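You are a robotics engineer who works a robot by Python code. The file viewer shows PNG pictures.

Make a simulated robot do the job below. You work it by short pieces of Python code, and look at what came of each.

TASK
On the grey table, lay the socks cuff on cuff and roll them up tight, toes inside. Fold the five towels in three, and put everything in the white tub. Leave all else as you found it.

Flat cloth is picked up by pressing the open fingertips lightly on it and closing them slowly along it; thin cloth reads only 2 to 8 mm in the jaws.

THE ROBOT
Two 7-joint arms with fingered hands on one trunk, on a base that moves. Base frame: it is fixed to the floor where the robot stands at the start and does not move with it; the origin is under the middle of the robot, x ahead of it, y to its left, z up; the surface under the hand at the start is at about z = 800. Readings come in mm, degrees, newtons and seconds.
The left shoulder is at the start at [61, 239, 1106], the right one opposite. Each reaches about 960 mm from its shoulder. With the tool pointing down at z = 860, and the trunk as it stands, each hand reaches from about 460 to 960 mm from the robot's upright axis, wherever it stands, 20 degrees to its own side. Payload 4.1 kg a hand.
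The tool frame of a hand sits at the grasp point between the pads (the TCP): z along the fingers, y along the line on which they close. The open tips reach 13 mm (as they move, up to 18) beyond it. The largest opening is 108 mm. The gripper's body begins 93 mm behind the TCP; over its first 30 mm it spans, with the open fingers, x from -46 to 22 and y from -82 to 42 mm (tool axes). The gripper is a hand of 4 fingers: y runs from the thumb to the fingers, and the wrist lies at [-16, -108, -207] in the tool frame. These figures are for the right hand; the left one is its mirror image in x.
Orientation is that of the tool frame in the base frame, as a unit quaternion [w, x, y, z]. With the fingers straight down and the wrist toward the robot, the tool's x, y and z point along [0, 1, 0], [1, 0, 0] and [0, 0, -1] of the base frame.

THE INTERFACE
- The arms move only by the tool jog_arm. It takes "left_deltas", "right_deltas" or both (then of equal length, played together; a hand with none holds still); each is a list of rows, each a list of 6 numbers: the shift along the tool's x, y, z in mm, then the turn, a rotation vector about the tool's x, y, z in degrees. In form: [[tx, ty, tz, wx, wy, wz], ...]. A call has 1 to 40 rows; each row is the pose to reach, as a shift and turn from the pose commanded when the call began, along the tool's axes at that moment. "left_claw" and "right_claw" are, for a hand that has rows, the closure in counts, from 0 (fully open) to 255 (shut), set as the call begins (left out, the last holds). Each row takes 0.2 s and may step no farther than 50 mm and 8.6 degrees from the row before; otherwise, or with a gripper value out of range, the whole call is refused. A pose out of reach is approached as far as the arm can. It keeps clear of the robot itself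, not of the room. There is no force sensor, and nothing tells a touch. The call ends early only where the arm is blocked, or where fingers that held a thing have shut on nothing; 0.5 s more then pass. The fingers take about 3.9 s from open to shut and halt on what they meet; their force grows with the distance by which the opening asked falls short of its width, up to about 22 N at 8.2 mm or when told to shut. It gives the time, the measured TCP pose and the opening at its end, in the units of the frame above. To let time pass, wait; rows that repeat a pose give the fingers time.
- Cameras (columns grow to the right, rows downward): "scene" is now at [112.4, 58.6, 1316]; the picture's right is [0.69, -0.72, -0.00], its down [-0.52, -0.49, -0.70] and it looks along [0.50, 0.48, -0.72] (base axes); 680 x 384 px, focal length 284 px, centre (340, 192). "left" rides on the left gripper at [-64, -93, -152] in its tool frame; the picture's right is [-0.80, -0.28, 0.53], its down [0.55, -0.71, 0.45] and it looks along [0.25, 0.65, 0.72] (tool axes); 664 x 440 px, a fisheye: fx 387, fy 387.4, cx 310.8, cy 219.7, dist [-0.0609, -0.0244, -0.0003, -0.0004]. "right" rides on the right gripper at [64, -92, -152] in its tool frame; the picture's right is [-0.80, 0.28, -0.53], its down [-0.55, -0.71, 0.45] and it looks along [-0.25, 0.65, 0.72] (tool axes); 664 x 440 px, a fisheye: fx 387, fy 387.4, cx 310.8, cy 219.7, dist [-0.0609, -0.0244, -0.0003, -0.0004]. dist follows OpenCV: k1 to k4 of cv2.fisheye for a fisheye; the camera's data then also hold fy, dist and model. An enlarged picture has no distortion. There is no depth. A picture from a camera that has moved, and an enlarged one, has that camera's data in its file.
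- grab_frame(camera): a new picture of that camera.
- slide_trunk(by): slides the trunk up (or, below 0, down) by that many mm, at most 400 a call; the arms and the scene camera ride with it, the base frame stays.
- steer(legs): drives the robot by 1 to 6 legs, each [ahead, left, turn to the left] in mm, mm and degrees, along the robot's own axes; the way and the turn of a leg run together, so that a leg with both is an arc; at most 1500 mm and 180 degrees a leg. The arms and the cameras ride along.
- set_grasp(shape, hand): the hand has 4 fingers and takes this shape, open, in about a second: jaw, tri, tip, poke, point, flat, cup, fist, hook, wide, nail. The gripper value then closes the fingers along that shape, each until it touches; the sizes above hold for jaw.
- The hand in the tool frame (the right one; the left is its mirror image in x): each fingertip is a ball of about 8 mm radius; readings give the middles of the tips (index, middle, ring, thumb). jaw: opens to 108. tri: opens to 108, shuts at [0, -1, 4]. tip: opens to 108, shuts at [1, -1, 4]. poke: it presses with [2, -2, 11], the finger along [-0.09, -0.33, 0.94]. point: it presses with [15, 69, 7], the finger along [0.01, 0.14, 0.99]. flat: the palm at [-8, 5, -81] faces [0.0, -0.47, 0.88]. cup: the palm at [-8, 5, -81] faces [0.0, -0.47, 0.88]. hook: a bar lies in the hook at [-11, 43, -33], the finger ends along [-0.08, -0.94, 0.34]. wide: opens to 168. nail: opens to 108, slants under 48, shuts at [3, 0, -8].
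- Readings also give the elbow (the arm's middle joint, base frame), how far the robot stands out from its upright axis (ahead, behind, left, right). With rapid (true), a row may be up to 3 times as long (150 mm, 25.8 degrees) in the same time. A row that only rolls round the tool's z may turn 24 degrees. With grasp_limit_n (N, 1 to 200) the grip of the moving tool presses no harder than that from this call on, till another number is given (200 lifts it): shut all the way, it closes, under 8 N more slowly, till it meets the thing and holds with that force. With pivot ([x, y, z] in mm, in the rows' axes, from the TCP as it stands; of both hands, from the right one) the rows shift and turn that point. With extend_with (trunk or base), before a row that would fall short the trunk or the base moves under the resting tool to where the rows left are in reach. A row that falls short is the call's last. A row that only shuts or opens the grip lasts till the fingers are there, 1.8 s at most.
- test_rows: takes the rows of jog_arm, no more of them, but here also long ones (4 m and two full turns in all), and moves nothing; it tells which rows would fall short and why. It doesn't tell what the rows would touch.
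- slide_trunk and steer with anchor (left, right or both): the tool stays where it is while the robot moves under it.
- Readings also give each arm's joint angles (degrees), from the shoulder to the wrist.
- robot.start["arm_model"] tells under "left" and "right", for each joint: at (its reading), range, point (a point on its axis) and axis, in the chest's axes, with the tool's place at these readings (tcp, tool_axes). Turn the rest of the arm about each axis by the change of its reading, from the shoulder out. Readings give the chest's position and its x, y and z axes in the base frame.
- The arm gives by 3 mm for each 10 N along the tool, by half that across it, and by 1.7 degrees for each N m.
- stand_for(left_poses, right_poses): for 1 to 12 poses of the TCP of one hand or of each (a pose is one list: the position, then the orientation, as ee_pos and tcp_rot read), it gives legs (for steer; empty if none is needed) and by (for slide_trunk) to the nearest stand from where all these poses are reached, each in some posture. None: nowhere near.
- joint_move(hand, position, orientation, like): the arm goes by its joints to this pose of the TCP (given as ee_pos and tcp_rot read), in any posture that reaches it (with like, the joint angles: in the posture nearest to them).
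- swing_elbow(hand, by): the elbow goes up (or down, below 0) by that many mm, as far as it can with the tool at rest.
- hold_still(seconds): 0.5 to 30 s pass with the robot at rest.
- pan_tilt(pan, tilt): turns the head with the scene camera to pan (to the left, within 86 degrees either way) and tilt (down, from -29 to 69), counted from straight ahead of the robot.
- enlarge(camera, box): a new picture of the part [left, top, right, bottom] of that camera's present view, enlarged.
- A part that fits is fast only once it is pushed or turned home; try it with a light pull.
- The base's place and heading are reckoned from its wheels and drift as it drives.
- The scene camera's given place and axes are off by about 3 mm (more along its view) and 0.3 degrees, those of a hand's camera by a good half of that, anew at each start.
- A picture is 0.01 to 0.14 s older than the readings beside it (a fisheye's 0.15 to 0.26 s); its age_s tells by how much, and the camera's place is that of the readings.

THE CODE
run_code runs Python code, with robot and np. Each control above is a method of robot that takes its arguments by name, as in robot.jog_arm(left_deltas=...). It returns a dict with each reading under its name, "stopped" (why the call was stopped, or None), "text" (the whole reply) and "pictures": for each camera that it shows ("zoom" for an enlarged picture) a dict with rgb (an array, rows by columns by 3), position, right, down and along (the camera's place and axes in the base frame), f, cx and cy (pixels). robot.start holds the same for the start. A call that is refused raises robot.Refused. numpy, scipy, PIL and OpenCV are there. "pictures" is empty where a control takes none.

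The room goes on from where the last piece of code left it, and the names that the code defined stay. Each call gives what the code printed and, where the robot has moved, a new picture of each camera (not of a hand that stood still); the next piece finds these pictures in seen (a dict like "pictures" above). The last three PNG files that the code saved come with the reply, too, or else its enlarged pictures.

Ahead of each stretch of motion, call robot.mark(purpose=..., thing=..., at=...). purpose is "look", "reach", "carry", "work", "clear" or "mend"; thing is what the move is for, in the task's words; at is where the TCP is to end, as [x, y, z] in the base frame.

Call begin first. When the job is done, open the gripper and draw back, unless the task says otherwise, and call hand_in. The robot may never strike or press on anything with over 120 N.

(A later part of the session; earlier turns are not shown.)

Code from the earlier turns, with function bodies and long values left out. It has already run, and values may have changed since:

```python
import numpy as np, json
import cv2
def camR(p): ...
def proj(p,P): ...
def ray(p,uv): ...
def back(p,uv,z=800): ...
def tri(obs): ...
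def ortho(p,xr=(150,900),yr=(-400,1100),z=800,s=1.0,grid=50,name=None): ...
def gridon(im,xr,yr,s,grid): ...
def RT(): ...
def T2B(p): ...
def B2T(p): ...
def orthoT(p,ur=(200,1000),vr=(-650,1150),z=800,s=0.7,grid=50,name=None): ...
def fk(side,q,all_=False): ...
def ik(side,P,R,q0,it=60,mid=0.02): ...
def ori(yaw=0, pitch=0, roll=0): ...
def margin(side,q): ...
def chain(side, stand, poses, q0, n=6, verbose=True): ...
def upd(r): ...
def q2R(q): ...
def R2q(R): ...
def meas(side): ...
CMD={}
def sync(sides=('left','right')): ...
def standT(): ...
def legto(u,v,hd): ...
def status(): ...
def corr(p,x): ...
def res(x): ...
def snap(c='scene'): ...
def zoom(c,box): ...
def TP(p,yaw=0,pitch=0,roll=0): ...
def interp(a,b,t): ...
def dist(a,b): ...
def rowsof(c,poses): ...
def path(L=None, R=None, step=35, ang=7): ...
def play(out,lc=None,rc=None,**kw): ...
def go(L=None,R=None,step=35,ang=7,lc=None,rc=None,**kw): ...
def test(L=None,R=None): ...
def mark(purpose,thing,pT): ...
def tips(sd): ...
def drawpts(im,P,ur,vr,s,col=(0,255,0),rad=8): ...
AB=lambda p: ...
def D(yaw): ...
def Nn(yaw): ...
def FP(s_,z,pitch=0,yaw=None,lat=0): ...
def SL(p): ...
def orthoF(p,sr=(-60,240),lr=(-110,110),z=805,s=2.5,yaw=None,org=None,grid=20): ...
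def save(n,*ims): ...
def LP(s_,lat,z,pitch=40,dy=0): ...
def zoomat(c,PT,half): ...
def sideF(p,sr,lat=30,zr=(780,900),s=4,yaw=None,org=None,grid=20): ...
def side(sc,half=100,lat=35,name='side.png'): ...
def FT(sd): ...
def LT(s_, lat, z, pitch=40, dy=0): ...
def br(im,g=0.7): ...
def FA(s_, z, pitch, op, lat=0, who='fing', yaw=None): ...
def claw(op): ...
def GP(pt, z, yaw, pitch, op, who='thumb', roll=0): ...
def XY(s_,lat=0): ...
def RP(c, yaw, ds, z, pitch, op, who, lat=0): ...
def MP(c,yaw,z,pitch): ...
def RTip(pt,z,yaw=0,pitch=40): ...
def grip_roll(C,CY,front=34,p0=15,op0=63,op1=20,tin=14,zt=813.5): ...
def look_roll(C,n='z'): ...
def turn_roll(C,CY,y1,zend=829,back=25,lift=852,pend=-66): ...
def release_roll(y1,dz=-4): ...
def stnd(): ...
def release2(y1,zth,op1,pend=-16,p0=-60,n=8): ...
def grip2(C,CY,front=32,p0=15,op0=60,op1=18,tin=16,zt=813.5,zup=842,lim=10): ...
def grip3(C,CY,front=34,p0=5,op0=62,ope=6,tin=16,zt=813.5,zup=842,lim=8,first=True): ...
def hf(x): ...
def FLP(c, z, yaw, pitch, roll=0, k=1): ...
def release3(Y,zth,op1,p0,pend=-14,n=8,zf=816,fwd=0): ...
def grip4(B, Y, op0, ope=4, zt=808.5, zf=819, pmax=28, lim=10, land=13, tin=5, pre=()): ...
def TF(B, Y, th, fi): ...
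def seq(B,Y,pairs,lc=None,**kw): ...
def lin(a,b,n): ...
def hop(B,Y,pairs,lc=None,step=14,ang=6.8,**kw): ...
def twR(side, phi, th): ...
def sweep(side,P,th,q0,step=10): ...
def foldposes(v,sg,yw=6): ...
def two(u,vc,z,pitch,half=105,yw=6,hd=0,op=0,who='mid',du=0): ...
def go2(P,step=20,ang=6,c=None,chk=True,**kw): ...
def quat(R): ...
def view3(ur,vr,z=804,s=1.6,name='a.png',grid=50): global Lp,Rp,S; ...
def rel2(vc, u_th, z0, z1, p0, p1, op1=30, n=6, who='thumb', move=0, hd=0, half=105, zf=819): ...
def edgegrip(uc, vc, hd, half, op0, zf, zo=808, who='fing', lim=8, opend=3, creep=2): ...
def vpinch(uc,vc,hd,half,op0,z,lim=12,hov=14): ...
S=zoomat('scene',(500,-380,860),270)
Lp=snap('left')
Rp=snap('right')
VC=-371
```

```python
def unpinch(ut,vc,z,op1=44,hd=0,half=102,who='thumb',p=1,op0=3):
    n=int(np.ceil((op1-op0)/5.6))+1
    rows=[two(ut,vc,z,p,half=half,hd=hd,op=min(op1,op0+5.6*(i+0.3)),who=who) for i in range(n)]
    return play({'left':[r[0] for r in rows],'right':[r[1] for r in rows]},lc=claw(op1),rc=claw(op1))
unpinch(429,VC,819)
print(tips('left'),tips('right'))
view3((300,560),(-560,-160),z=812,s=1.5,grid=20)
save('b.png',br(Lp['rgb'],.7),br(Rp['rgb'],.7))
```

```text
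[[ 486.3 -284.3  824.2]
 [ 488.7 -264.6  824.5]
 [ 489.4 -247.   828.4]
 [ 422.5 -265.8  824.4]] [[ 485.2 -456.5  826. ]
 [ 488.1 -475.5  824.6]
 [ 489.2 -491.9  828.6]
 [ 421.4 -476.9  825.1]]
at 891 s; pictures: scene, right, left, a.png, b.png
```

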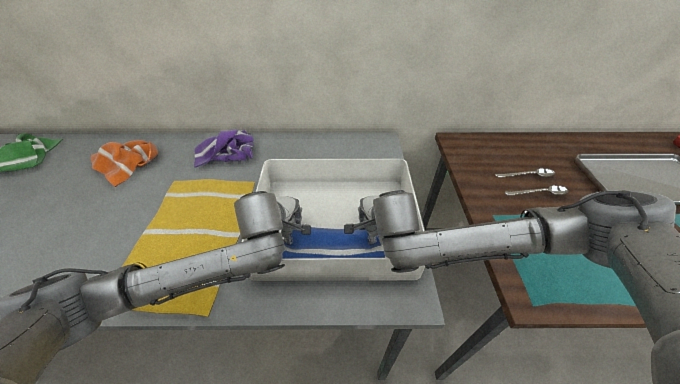

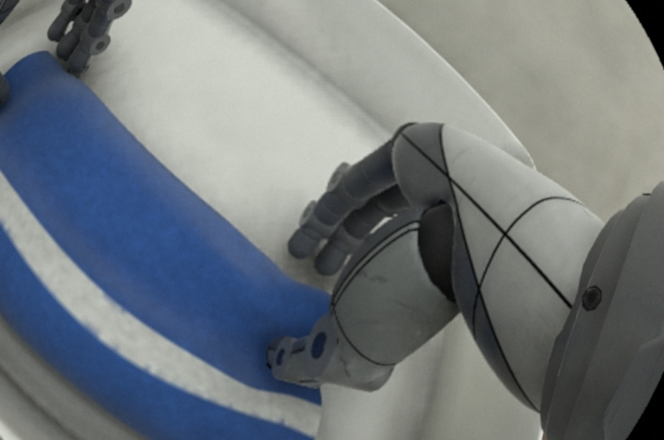

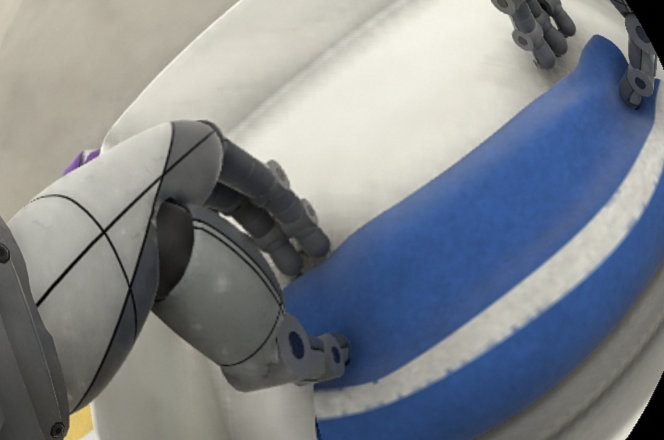

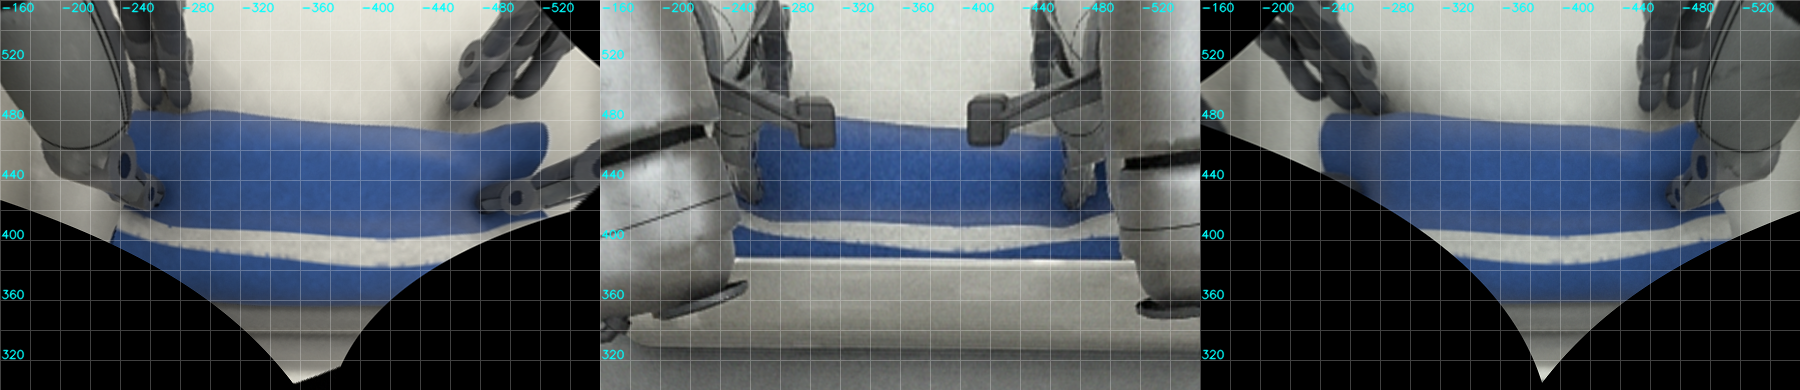

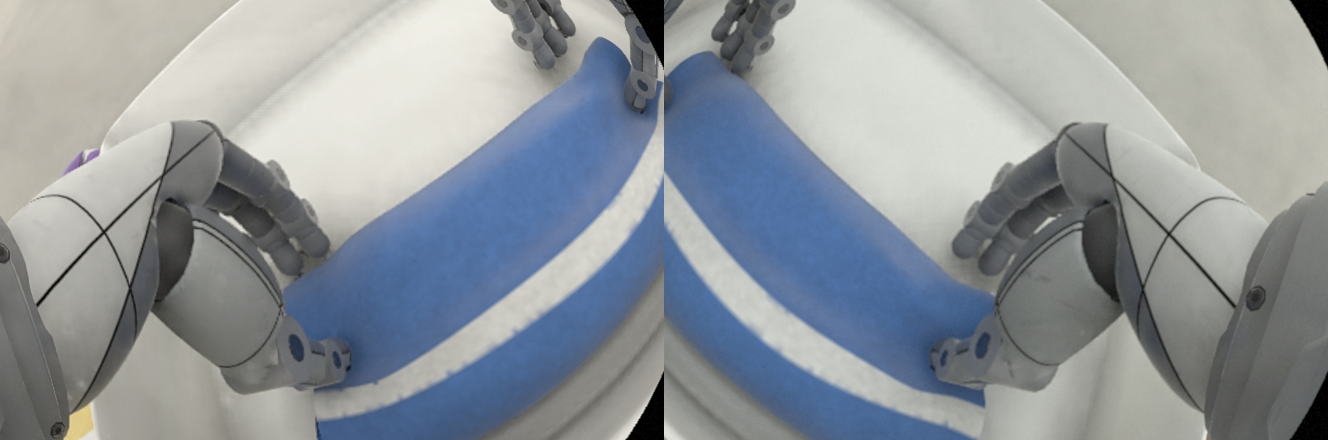

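```python
Za=zoom('left',[500,10,664,150]); Zb=zoom('right',[0,10,164,150]); Zs=zoomat('scene',(460,-371,820),150)
save('a.png',br(Za['rgb'],.7),br(Zb['rgb'],.7)); save('b.png',br(Zs['rgb'],.7))
```

```text
at 891 s; pictures: a.png, b.png
```

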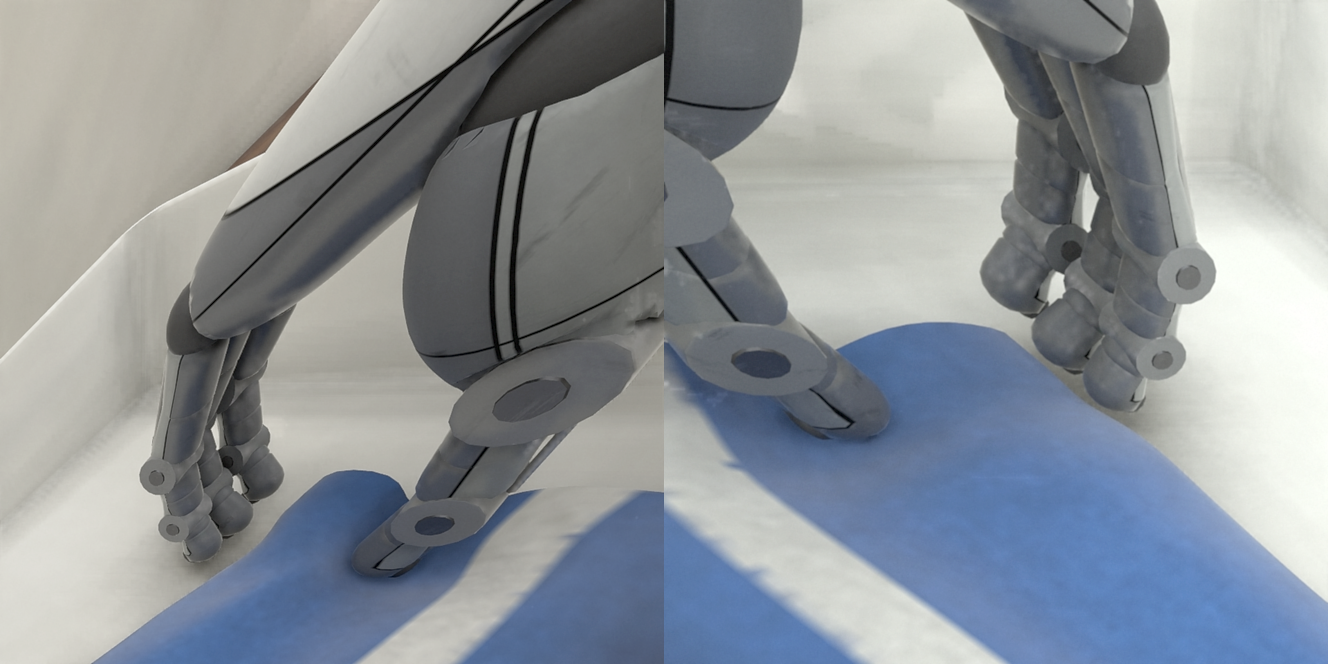

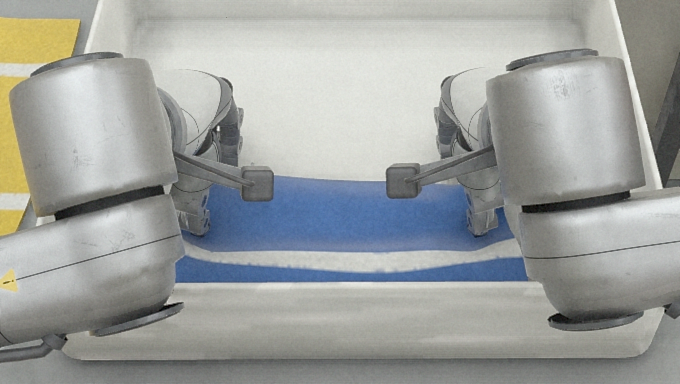

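```python
status()
```

```text
t 889.9 stand [-113.3 -391.3   -0.6] chest z 1231.0 out [640.0, 290.0, 520.0, 500.0]
left [ 457.3 -272.   828. ] yaw -6 pitch 1 open 47.7 cmd-err [-1.4  0.1  5.2] q [ 34.  41. -61. 119.  14. -81.  70.] elb [187.  50. 994.]
right [ 456.8 -468.1  829. ] yaw 6 pitch 0 open 47.4 cmd-err [-2.   1.7  6.2] q [ 56.  43. -87. 117.  19. -75.  94.] elb [ 268. -823. 1092.]
at 891 s; pictures: none, as the robot has not moved
```

```python
S=zoomat('scene',(470,-371,815),300); Lp=snap('left'); Rp=snap('right')
save('a.png',S['rgb']); save('b.png',Lp['rgb'],Rp['rgb']); save('c.png',snap('scene')['rgb'])
print(tips('left'),tips('right'))
```

```text
[[ 486.3 -284.3  824.2]
 [ 488.7 -264.6  824.5]
 [ 489.4 -247.   828.4]
 [ 422.5 -265.8  824.4]] [[ 485.2 -456.5  826. ]
 [ 488.1 -475.5  824.6]
 [ 489.2 -491.9  828.6]
 [ 421.4 -476.9  825.1]]
at 891 s; pictures: a.png, b.png, c.png
```

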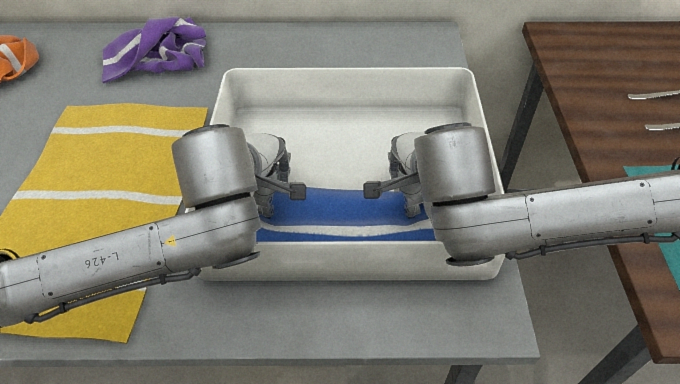

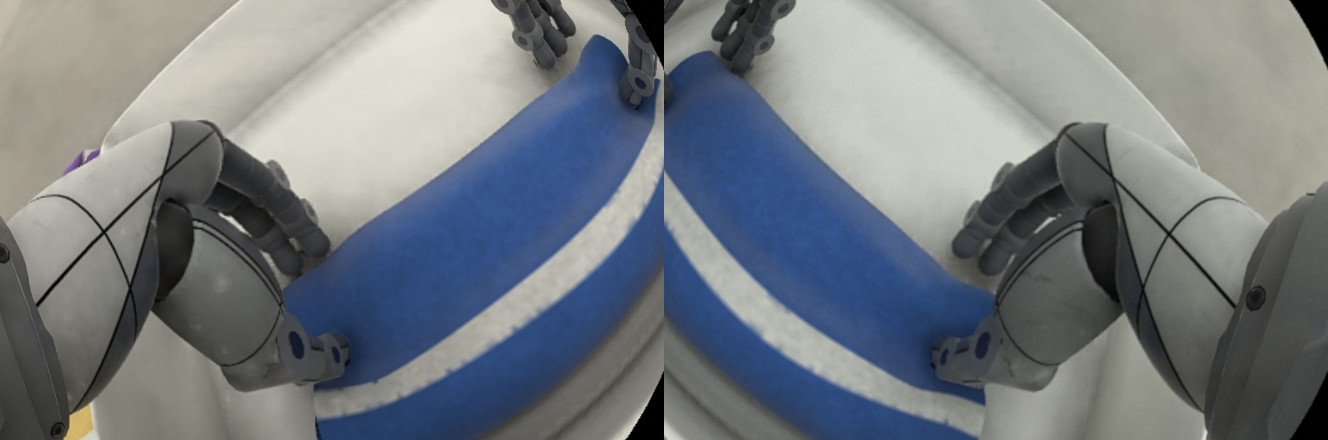

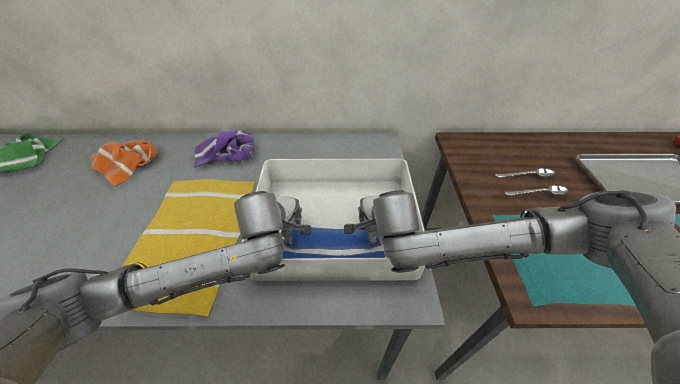

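```python
a=zoom('left',[480,0,664,140]); b=zoom('right',[0,0,184,140]); c=zoom('left',[230,220,430,400]); d=zoom('right',[234,220,434,400])
save('a.png',br(a['rgb']),br(b['rgb'])); save('b.png',br(c['rgb']),br(d['rgb'])); save('c.png',br(zoom('scene',[275,205,395,275])['rgb']))
```

```text
at 891 s; pictures: a.png, b.png, c.png
```

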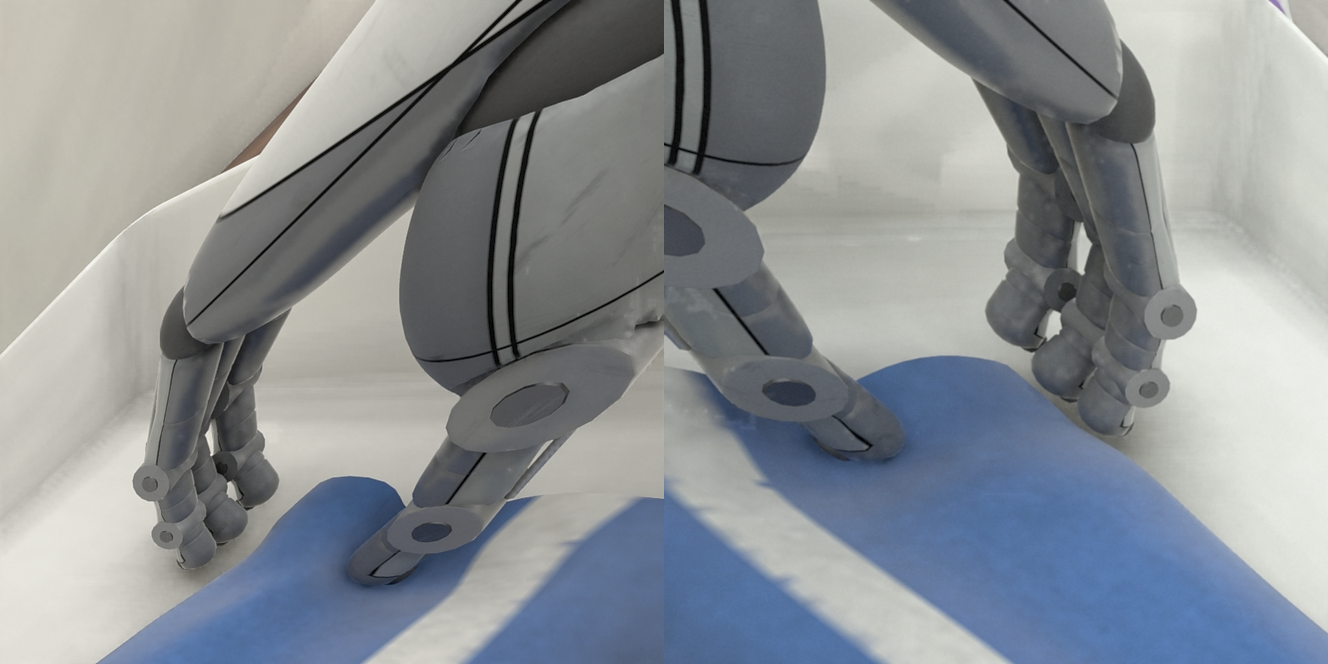

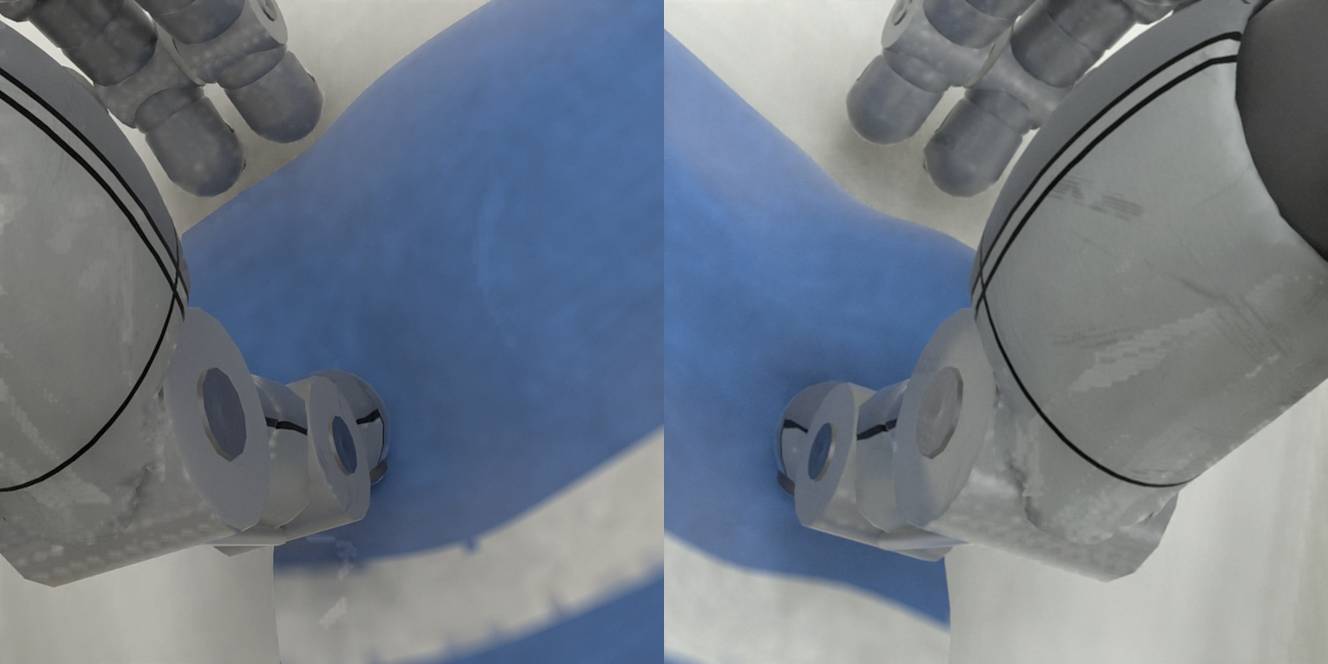

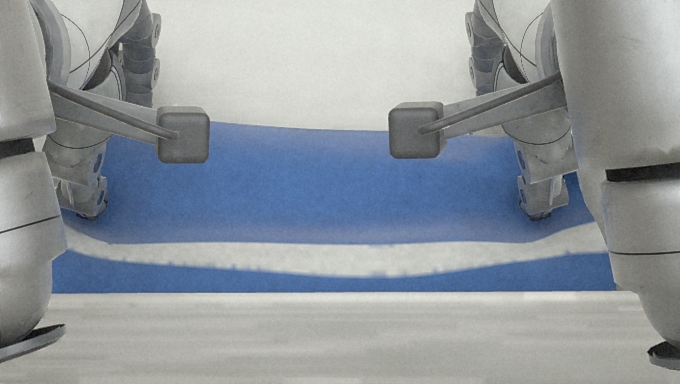

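```python
mark('work','blue towel',(441,-272,826))
def sh(sd,d,base=None):
    P,R=base or CMD[sd]; return (P+RT()@np.array(d,float),R)
go(L=[sh('left',(-4,0,2)),sh('left',(-17,0,2))],R=[sh('right',(-4,0,3)),sh('right',(-17,0,3))],step=5)
print(tips('left'),tips('right'))
a=zoom('left',[480,0,664,140]); b=zoom('right',[0,0,184,140])
save('a.png',br(a['rgb']),br(b['rgb'])); save('b.png',snap('left')['rgb'],snap('right')['rgb']); save('c.png',br(zoom('scene',[275,205,395,275])['rgb']))
```

```text
[[ 471.8 -283.8  825. ]
 [ 474.2 -264.1  825.3]
 [ 474.9 -246.5  829.1]
 [ 415.3 -266.4  825.2]] [[ 471.2 -457.5  826.8]
 [ 474.1 -476.5  825.4]
 [ 475.3 -492.8  829.5]
 [ 416.3 -474.2  826.4]]
at 892 s; pictures: scene, right, left, a.png, b.png, c.png
```

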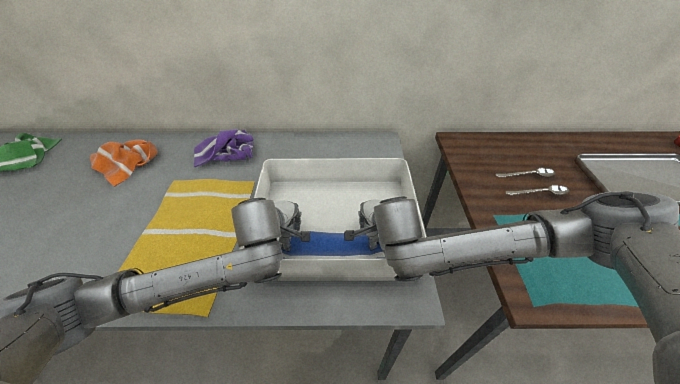

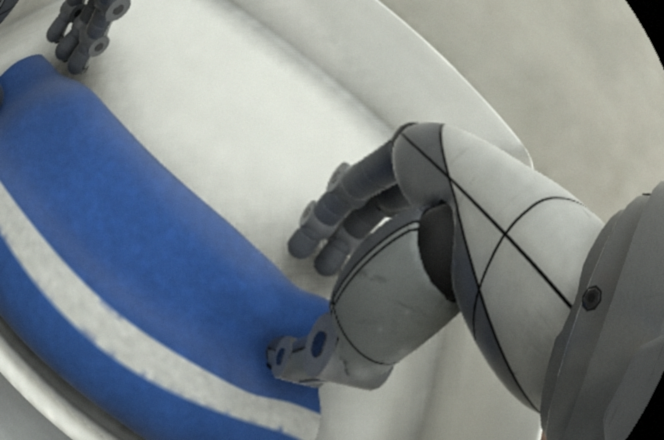

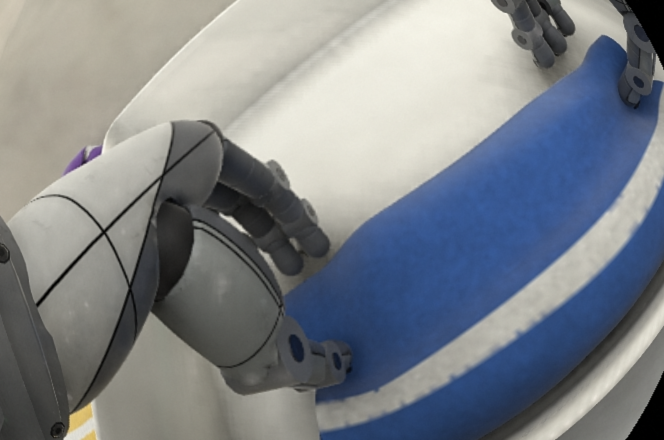

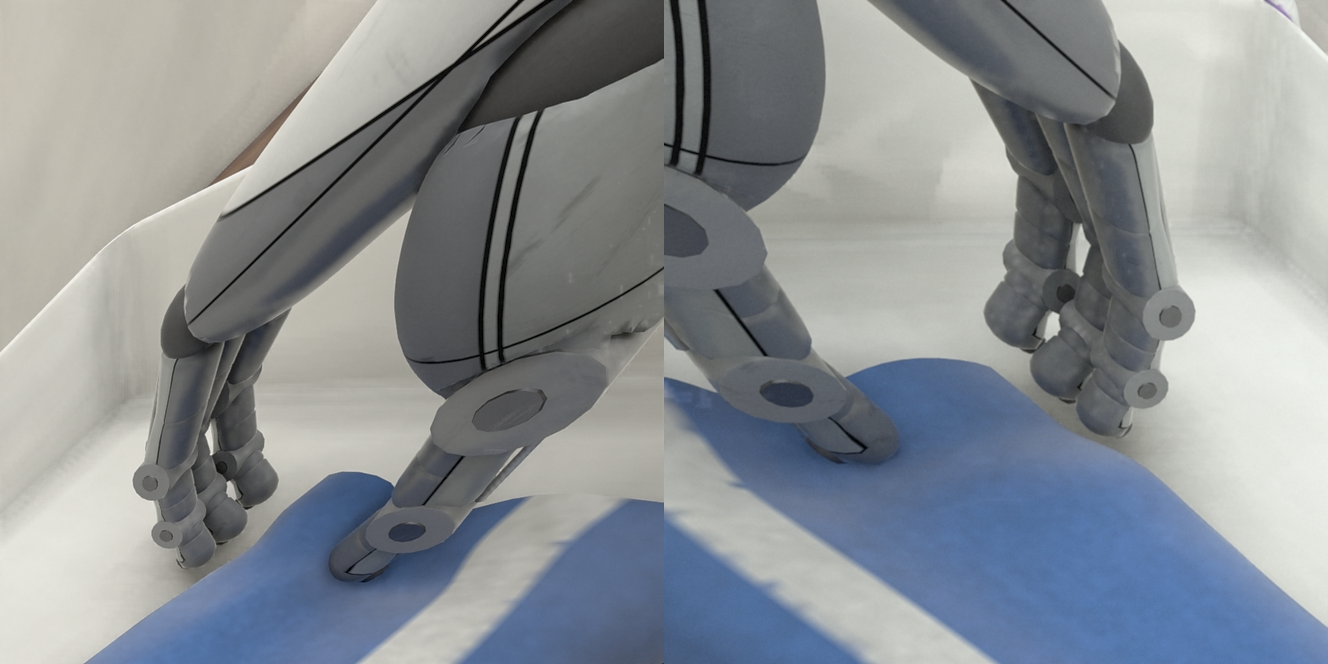

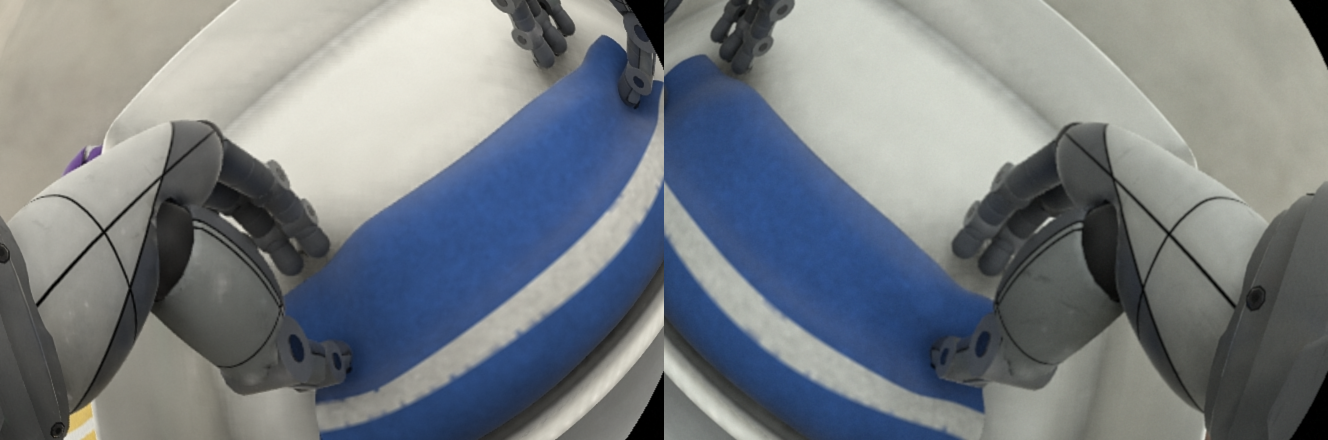

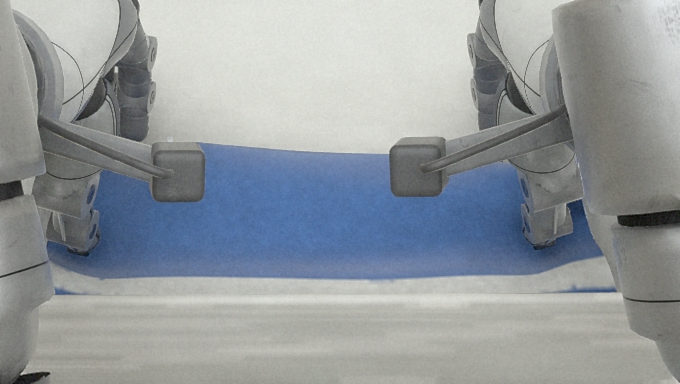

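```python
mark('look','blue towel',(470,-130,960))
Lw=[sh('left',(4,0,30)),TP((460,-255,945),-20,0),TP((470,-130,960),-48,0)]
Rw=[sh('right',(4,0,30)),sh('right',(8,0,45)),sh('right',(8,0,45))]
r=test(Lw,Rw)
if 'every row is in reach' in r['text']:
    go(L=Lw,R=Rw,step=[15,35,35],ang=7.5)
    a=zoomat('left',(430,-245,815),100); save('a.png',br(a['rgb']))
    view3((320,680),(-600,-160),z=815,s=1.2,name='b.png')
```

```text
every row is in reach
left fingertips at the last pose, as now bent (base frame): [[508.0, -19.0, 956.0], [519.0, -3.0, 956.0], [528.0, 12.0, 960.0], [462.0, 24.0, 957.0]]
right fingertips at the last pose, as now bent (base frame): [[587.0, -309.0, 867.0], [594.0, -325.0, 867.0], [600.0, -341.0, 871.0], [533.0, -342.0, 867.0]]
at 896 s; pictures: scene, right, left, a.png, b.png
```

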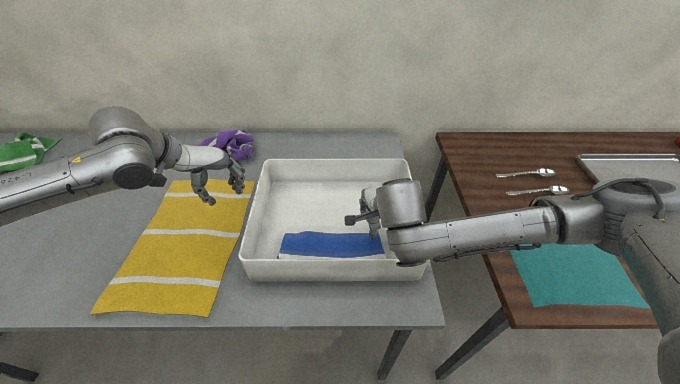

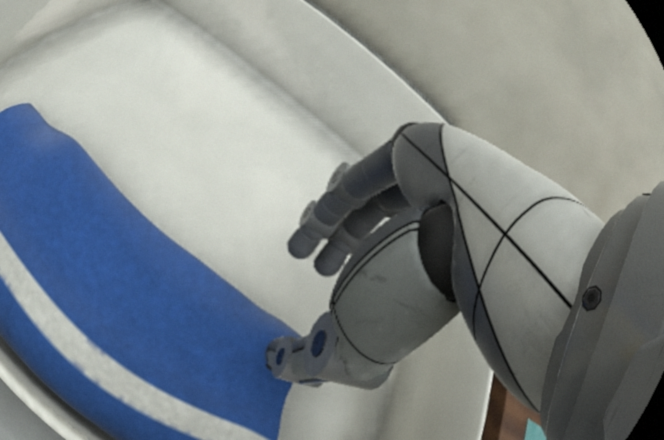

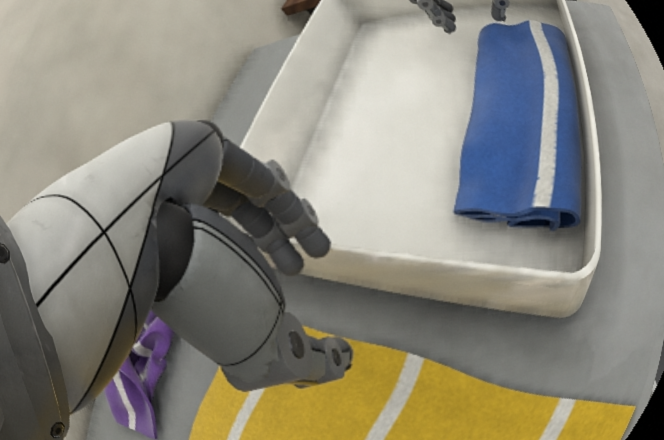

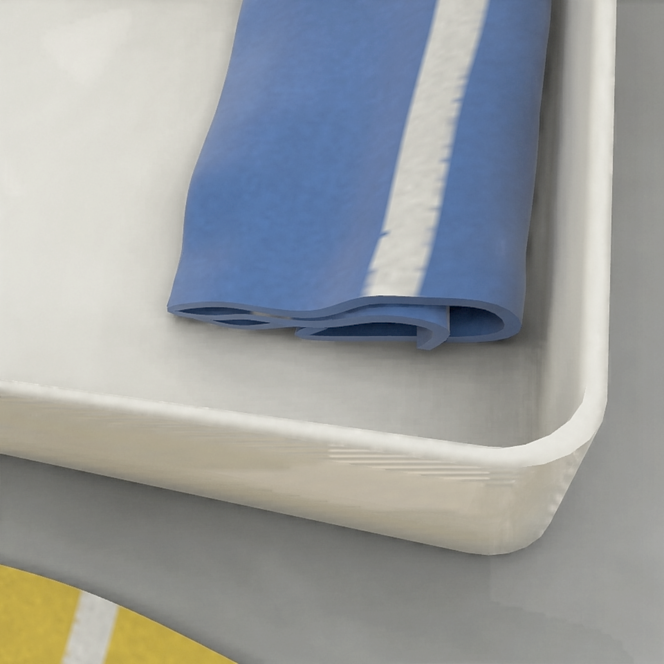

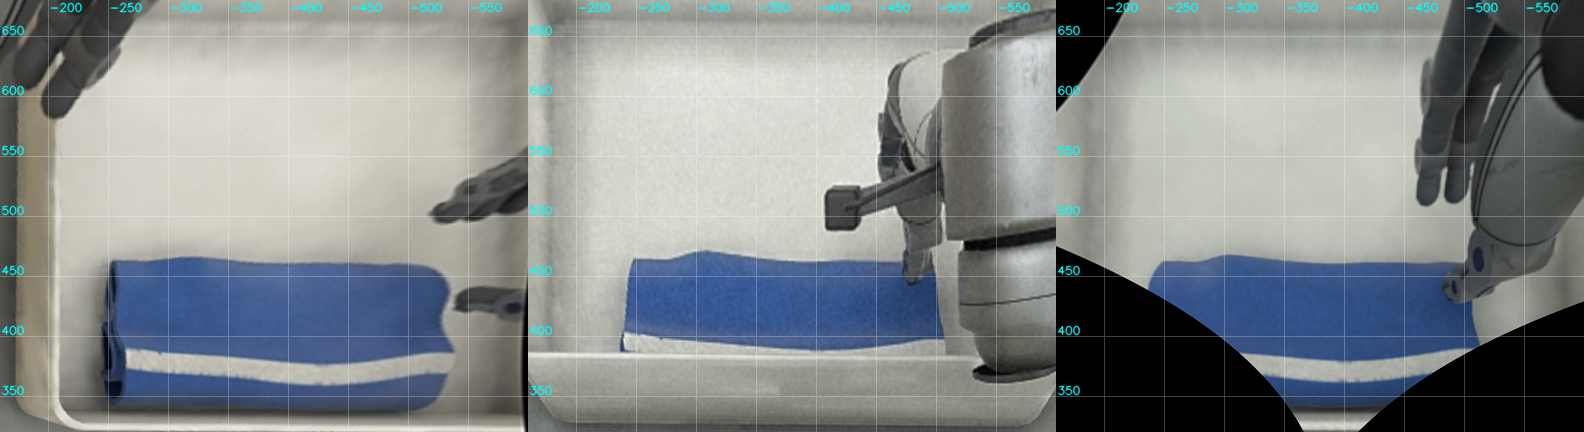

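```python
a=zoom('left',[445,185,520,245]); b=zoom('left',[510,185,585,245]); save('a.png',br(a['rgb'],0.55),br(b['rgb'],0.55))
c=zoom('left',[445,185,590,245]); im=br(c['rgb'],0.5); im=cv2.resize(im,None,fx=2,fy=2,interpolation=cv2.INTER_CUBIC); save('b.png',im)
d=zoom('left',[465,5,585,75]); save('c.png',br(d['rgb'],0.55))
```

```text
at 896 s; pictures: a.png, b.png, c.png
```

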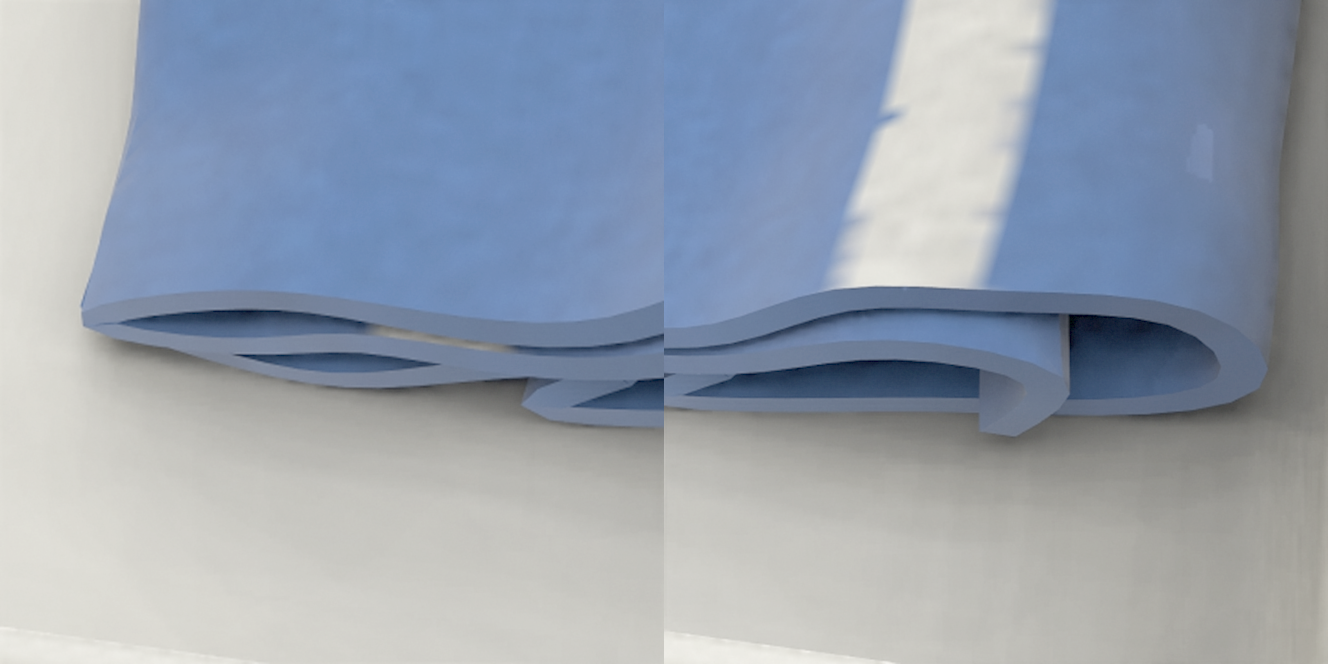

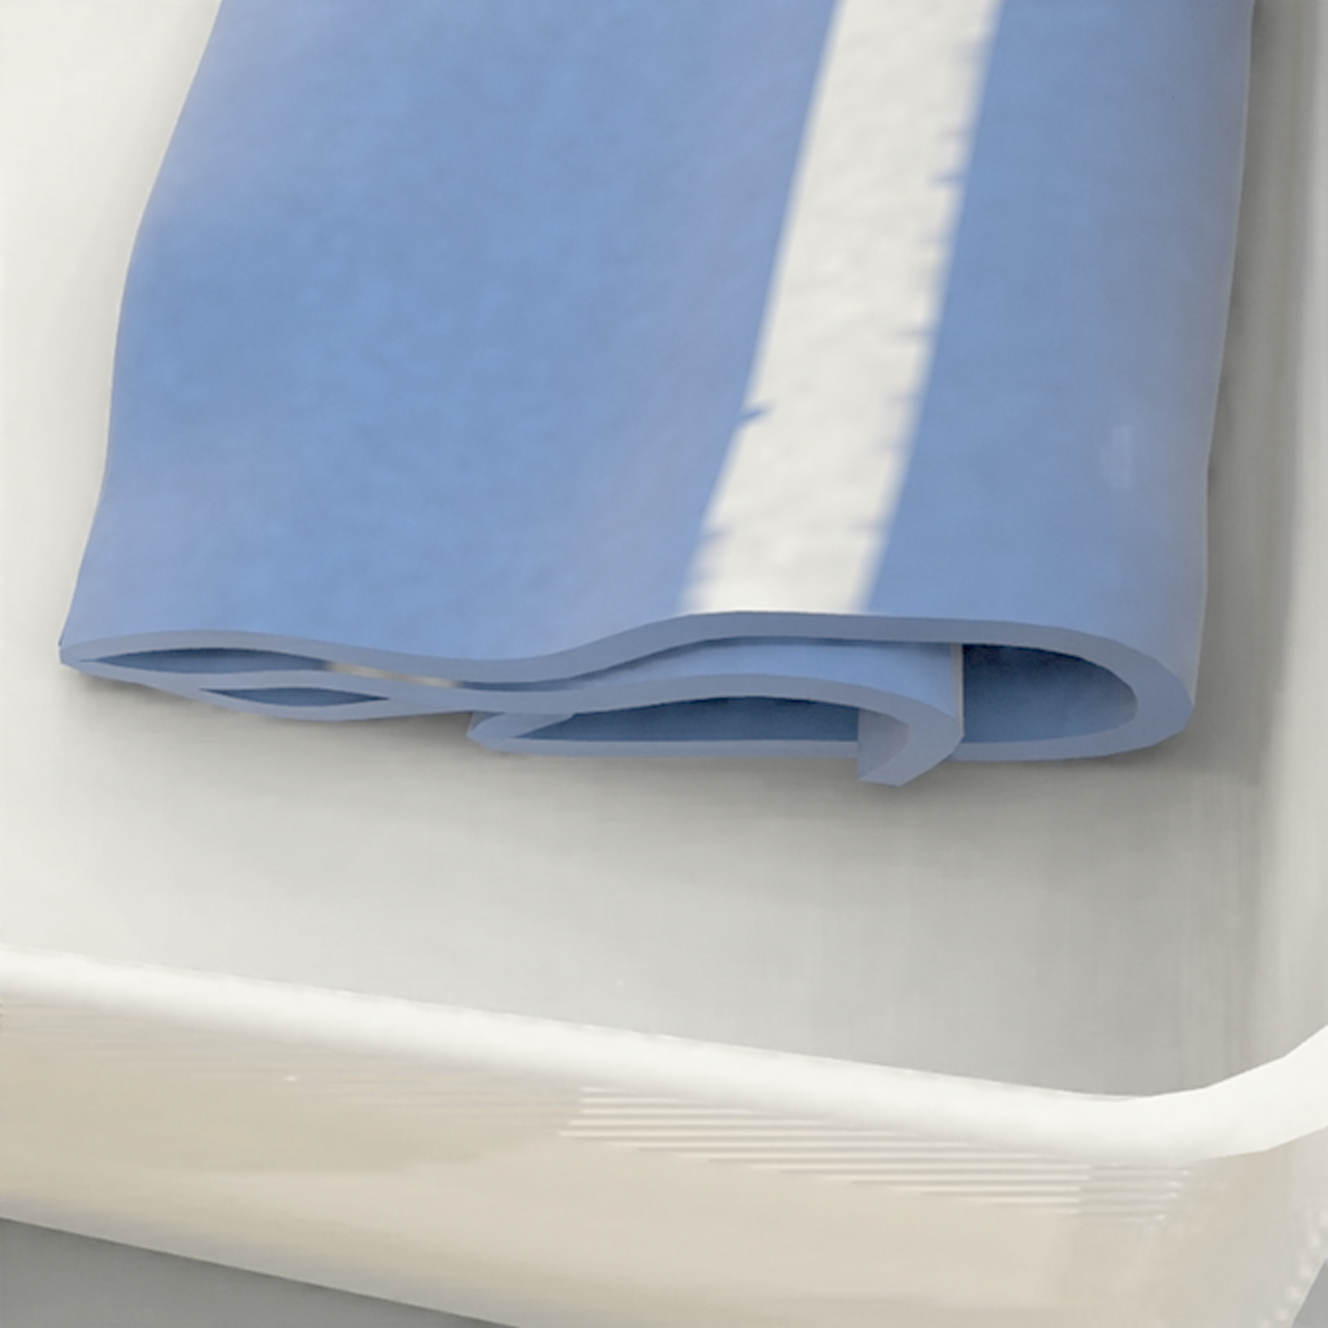

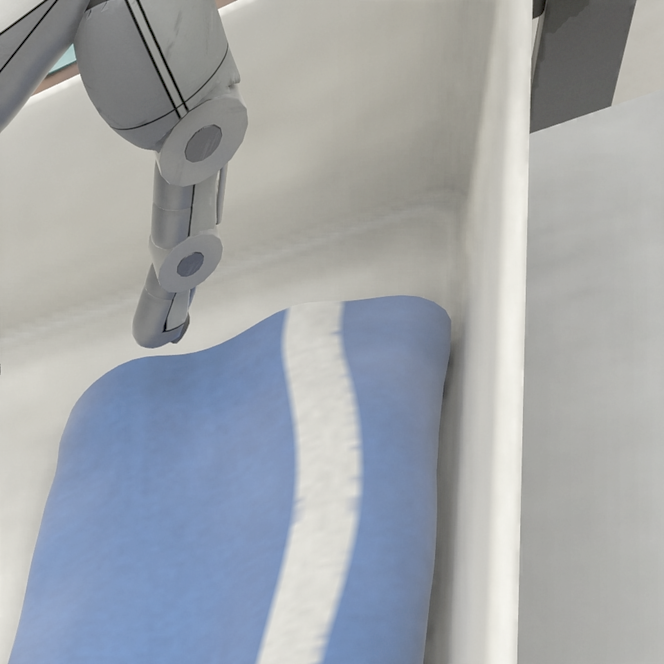

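```python
S=zoomat('scene',(470,26,803),330)
im=orthoT(S,(220,720),(-160,220),z=803.5,s=1.8); save('a.png',im)
def cmask(im,col):
    h=cv2.cvtColor(im,cv2.COLOR_RGB2HSV); H,Sa,V=[h[...,i].astype(int) for i in range(3)]
    lo,hi={'yellow':(18,34),'orange':(4,17),'green':(40,85),'purple':(122,155),'blue':(100,120)}[col]
    return ((H>=lo)&(H<=hi)&(Sa>80)&(V>35)).astype(np.uint8)
def quad(p,ur,vr,col,z=803.5,s=2):
    im=orthoT(p,ur,vr,z=z,s=s,grid=0); m=cmask(im,col)
    m=cv2.morphologyEx(m,cv2.MORPH_CLOSE,np.ones((45,5),np.uint8)); m=cv2.morphologyEx(m,cv2.MORPH_OPEN,np.ones((3,3),np.uint8))
    c=max(cv2.findContours(m,cv2.RETR_EXTERNAL,cv2.CHAIN_APPROX_NONE)[0],key=cv2.contourArea)[:,0]
    P=np.c_[ur[1]-c[:,1]/s,vr[1]-c[:,0]/s]
    out={k:P[np.argmax(P@np.array(d))] for k,d in dict(FL=(1,1),FR=(1,-1),NL=(-1,1),NR=(-1,-1)).items()}
    return out,P
q,P=quad(S,(220,720),(-160,220),'yellow'); print(q)
for u in range(280,680,50):
    m=abs(P[:,0]-u)<1; print(u,P[m,1].min(),P[m,1].max())
for v in range(-80,150,40):
    m=abs(P[:,1]-v)<1; print('v',v,P[m,0].min(),P[m,0].max())
```

```text
{'FL': array([685.5, 141. ]), 'FR': array([ 674., -122.]), 'NL': array([261.5, 159. ]), 'NR': array([ 252. , -104.5])}
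280 -107.0 160.5
330 -109.5 156.0
380 -111.5 150.5
430 -118.0 148.5
480 -123.5 144.0
530 -122.5 140.0
580 -122.0 140.0
630 -124.0 143.0
v -80 254.5 604.0
v -40 258.0 670.0
v 0 259.0 688.5
v 40 263.0 621.5
v 80 266.0 675.0
v 120 263.5 685.5
at 896 s; pictures: a.png
```

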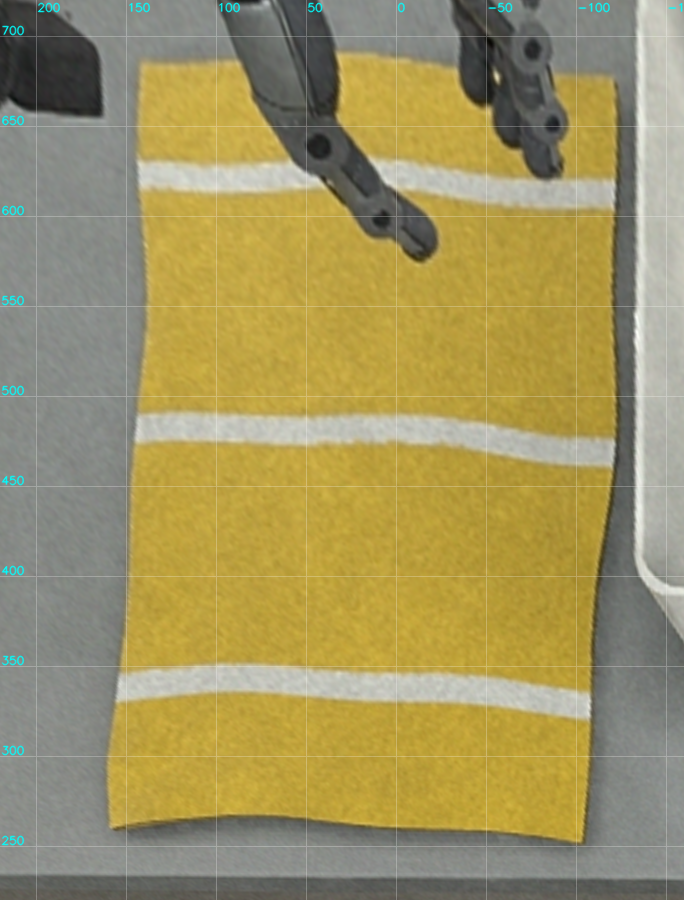

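```python
mark('reach','yellow towel',(539,111,812))
st=standT()
rdy=two(st[0]+700,st[1],955,2.5,half=102)
Lw=[interp(CMD['left'],rdy[0],0.45),rdy[0]]; Rw=[sh('right',(30,0,75)),rdy[1]]
if go2(list(zip(Lw,Rw)),step=35,ang=7.5,c=claw(29)):
    upd(robot.steer(legs=[legto(-195,15,0)])); sync(); status()
    S=zoomat('scene',(470,16,803),330)
    view3((230,720),(-170,190),z=803.5,s=1.3)
    a=snap('right'); save('b.png',a['rgb'])
```

```text
t 900.8 stand [-201.2    9.9   -0.2] chest z 1230.8 out [770.0, 290.0, 480.0, 490.0]
left [505.2 117.3 958. ] yaw -6 pitch 3 open 30.1 cmd-err [0. 0. 0.] q [ 54.  39. -55. 107.  32. -81.  64.] elb [ 197.  421. 1085.]
right [505.7 -86.8 956.6] yaw 7 pitch 3 open 25.6 cmd-err [0. 0. 0.] q [ 70.  47. -78. 108.  39. -68.  80.] elb [ 220. -414. 1185.]
at 901 s; pictures: scene, right, left, a.png, b.png
```

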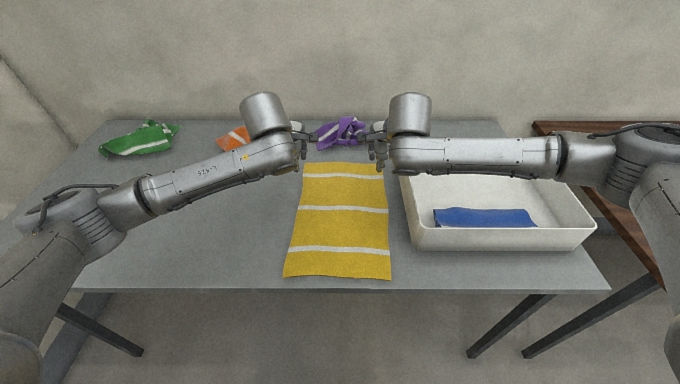

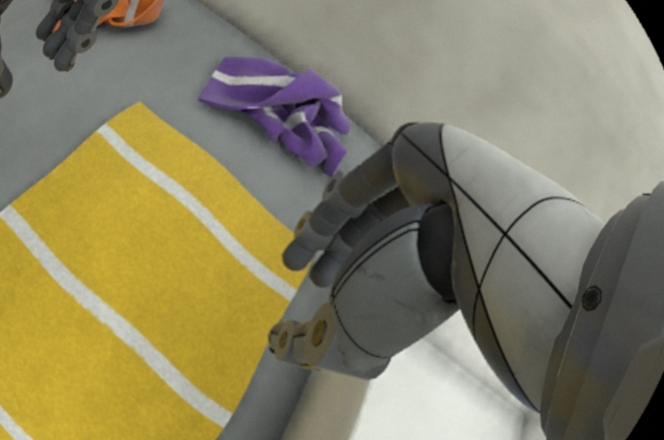

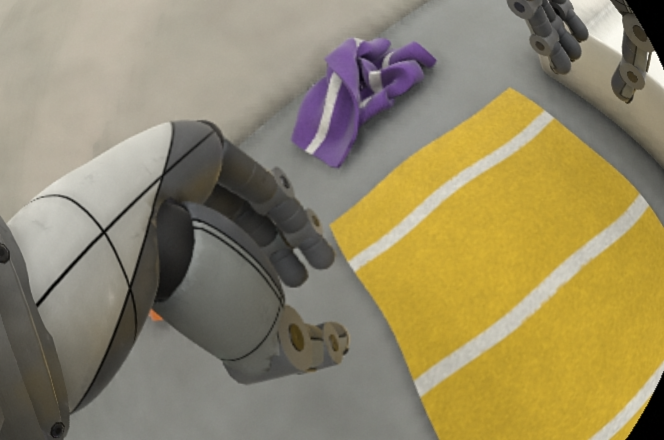

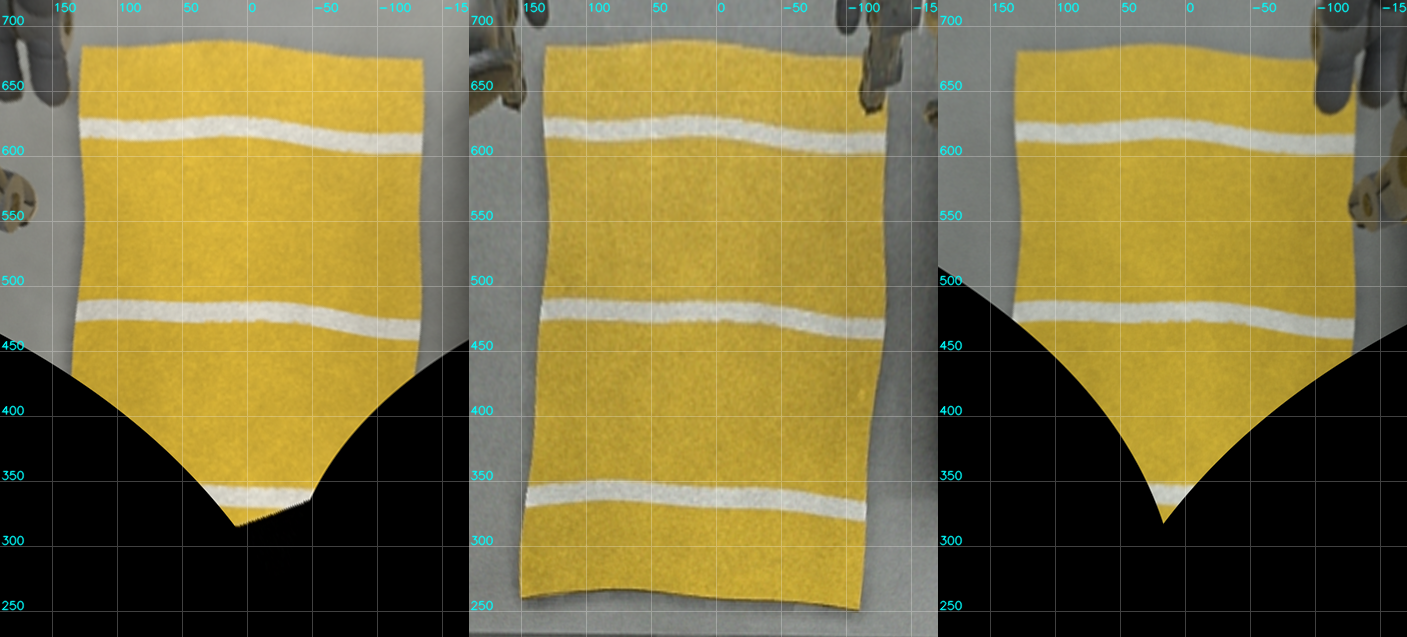

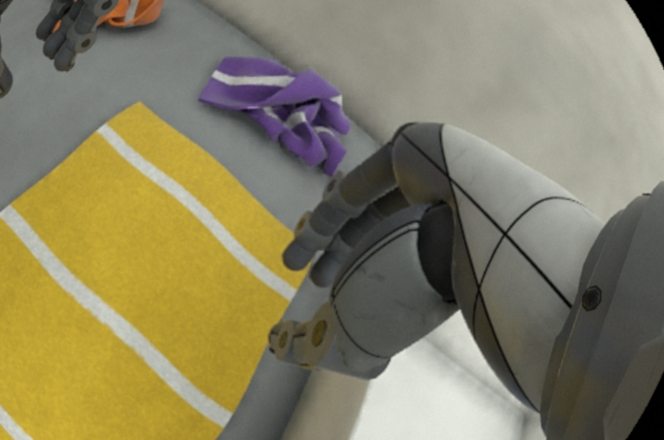

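```python
p=zoomat('scene',(500,-380,900),330); im=orthoT(p,(300,700),(-640,-120),z=900,s=1.6); save('b.png',im)
print(robot.grab_frame(camera='scene')['pictures']['scene']['position'])
```

```text
[ -60.2   -7.2 1442.1]
at 901 s; pictures: b.png
```

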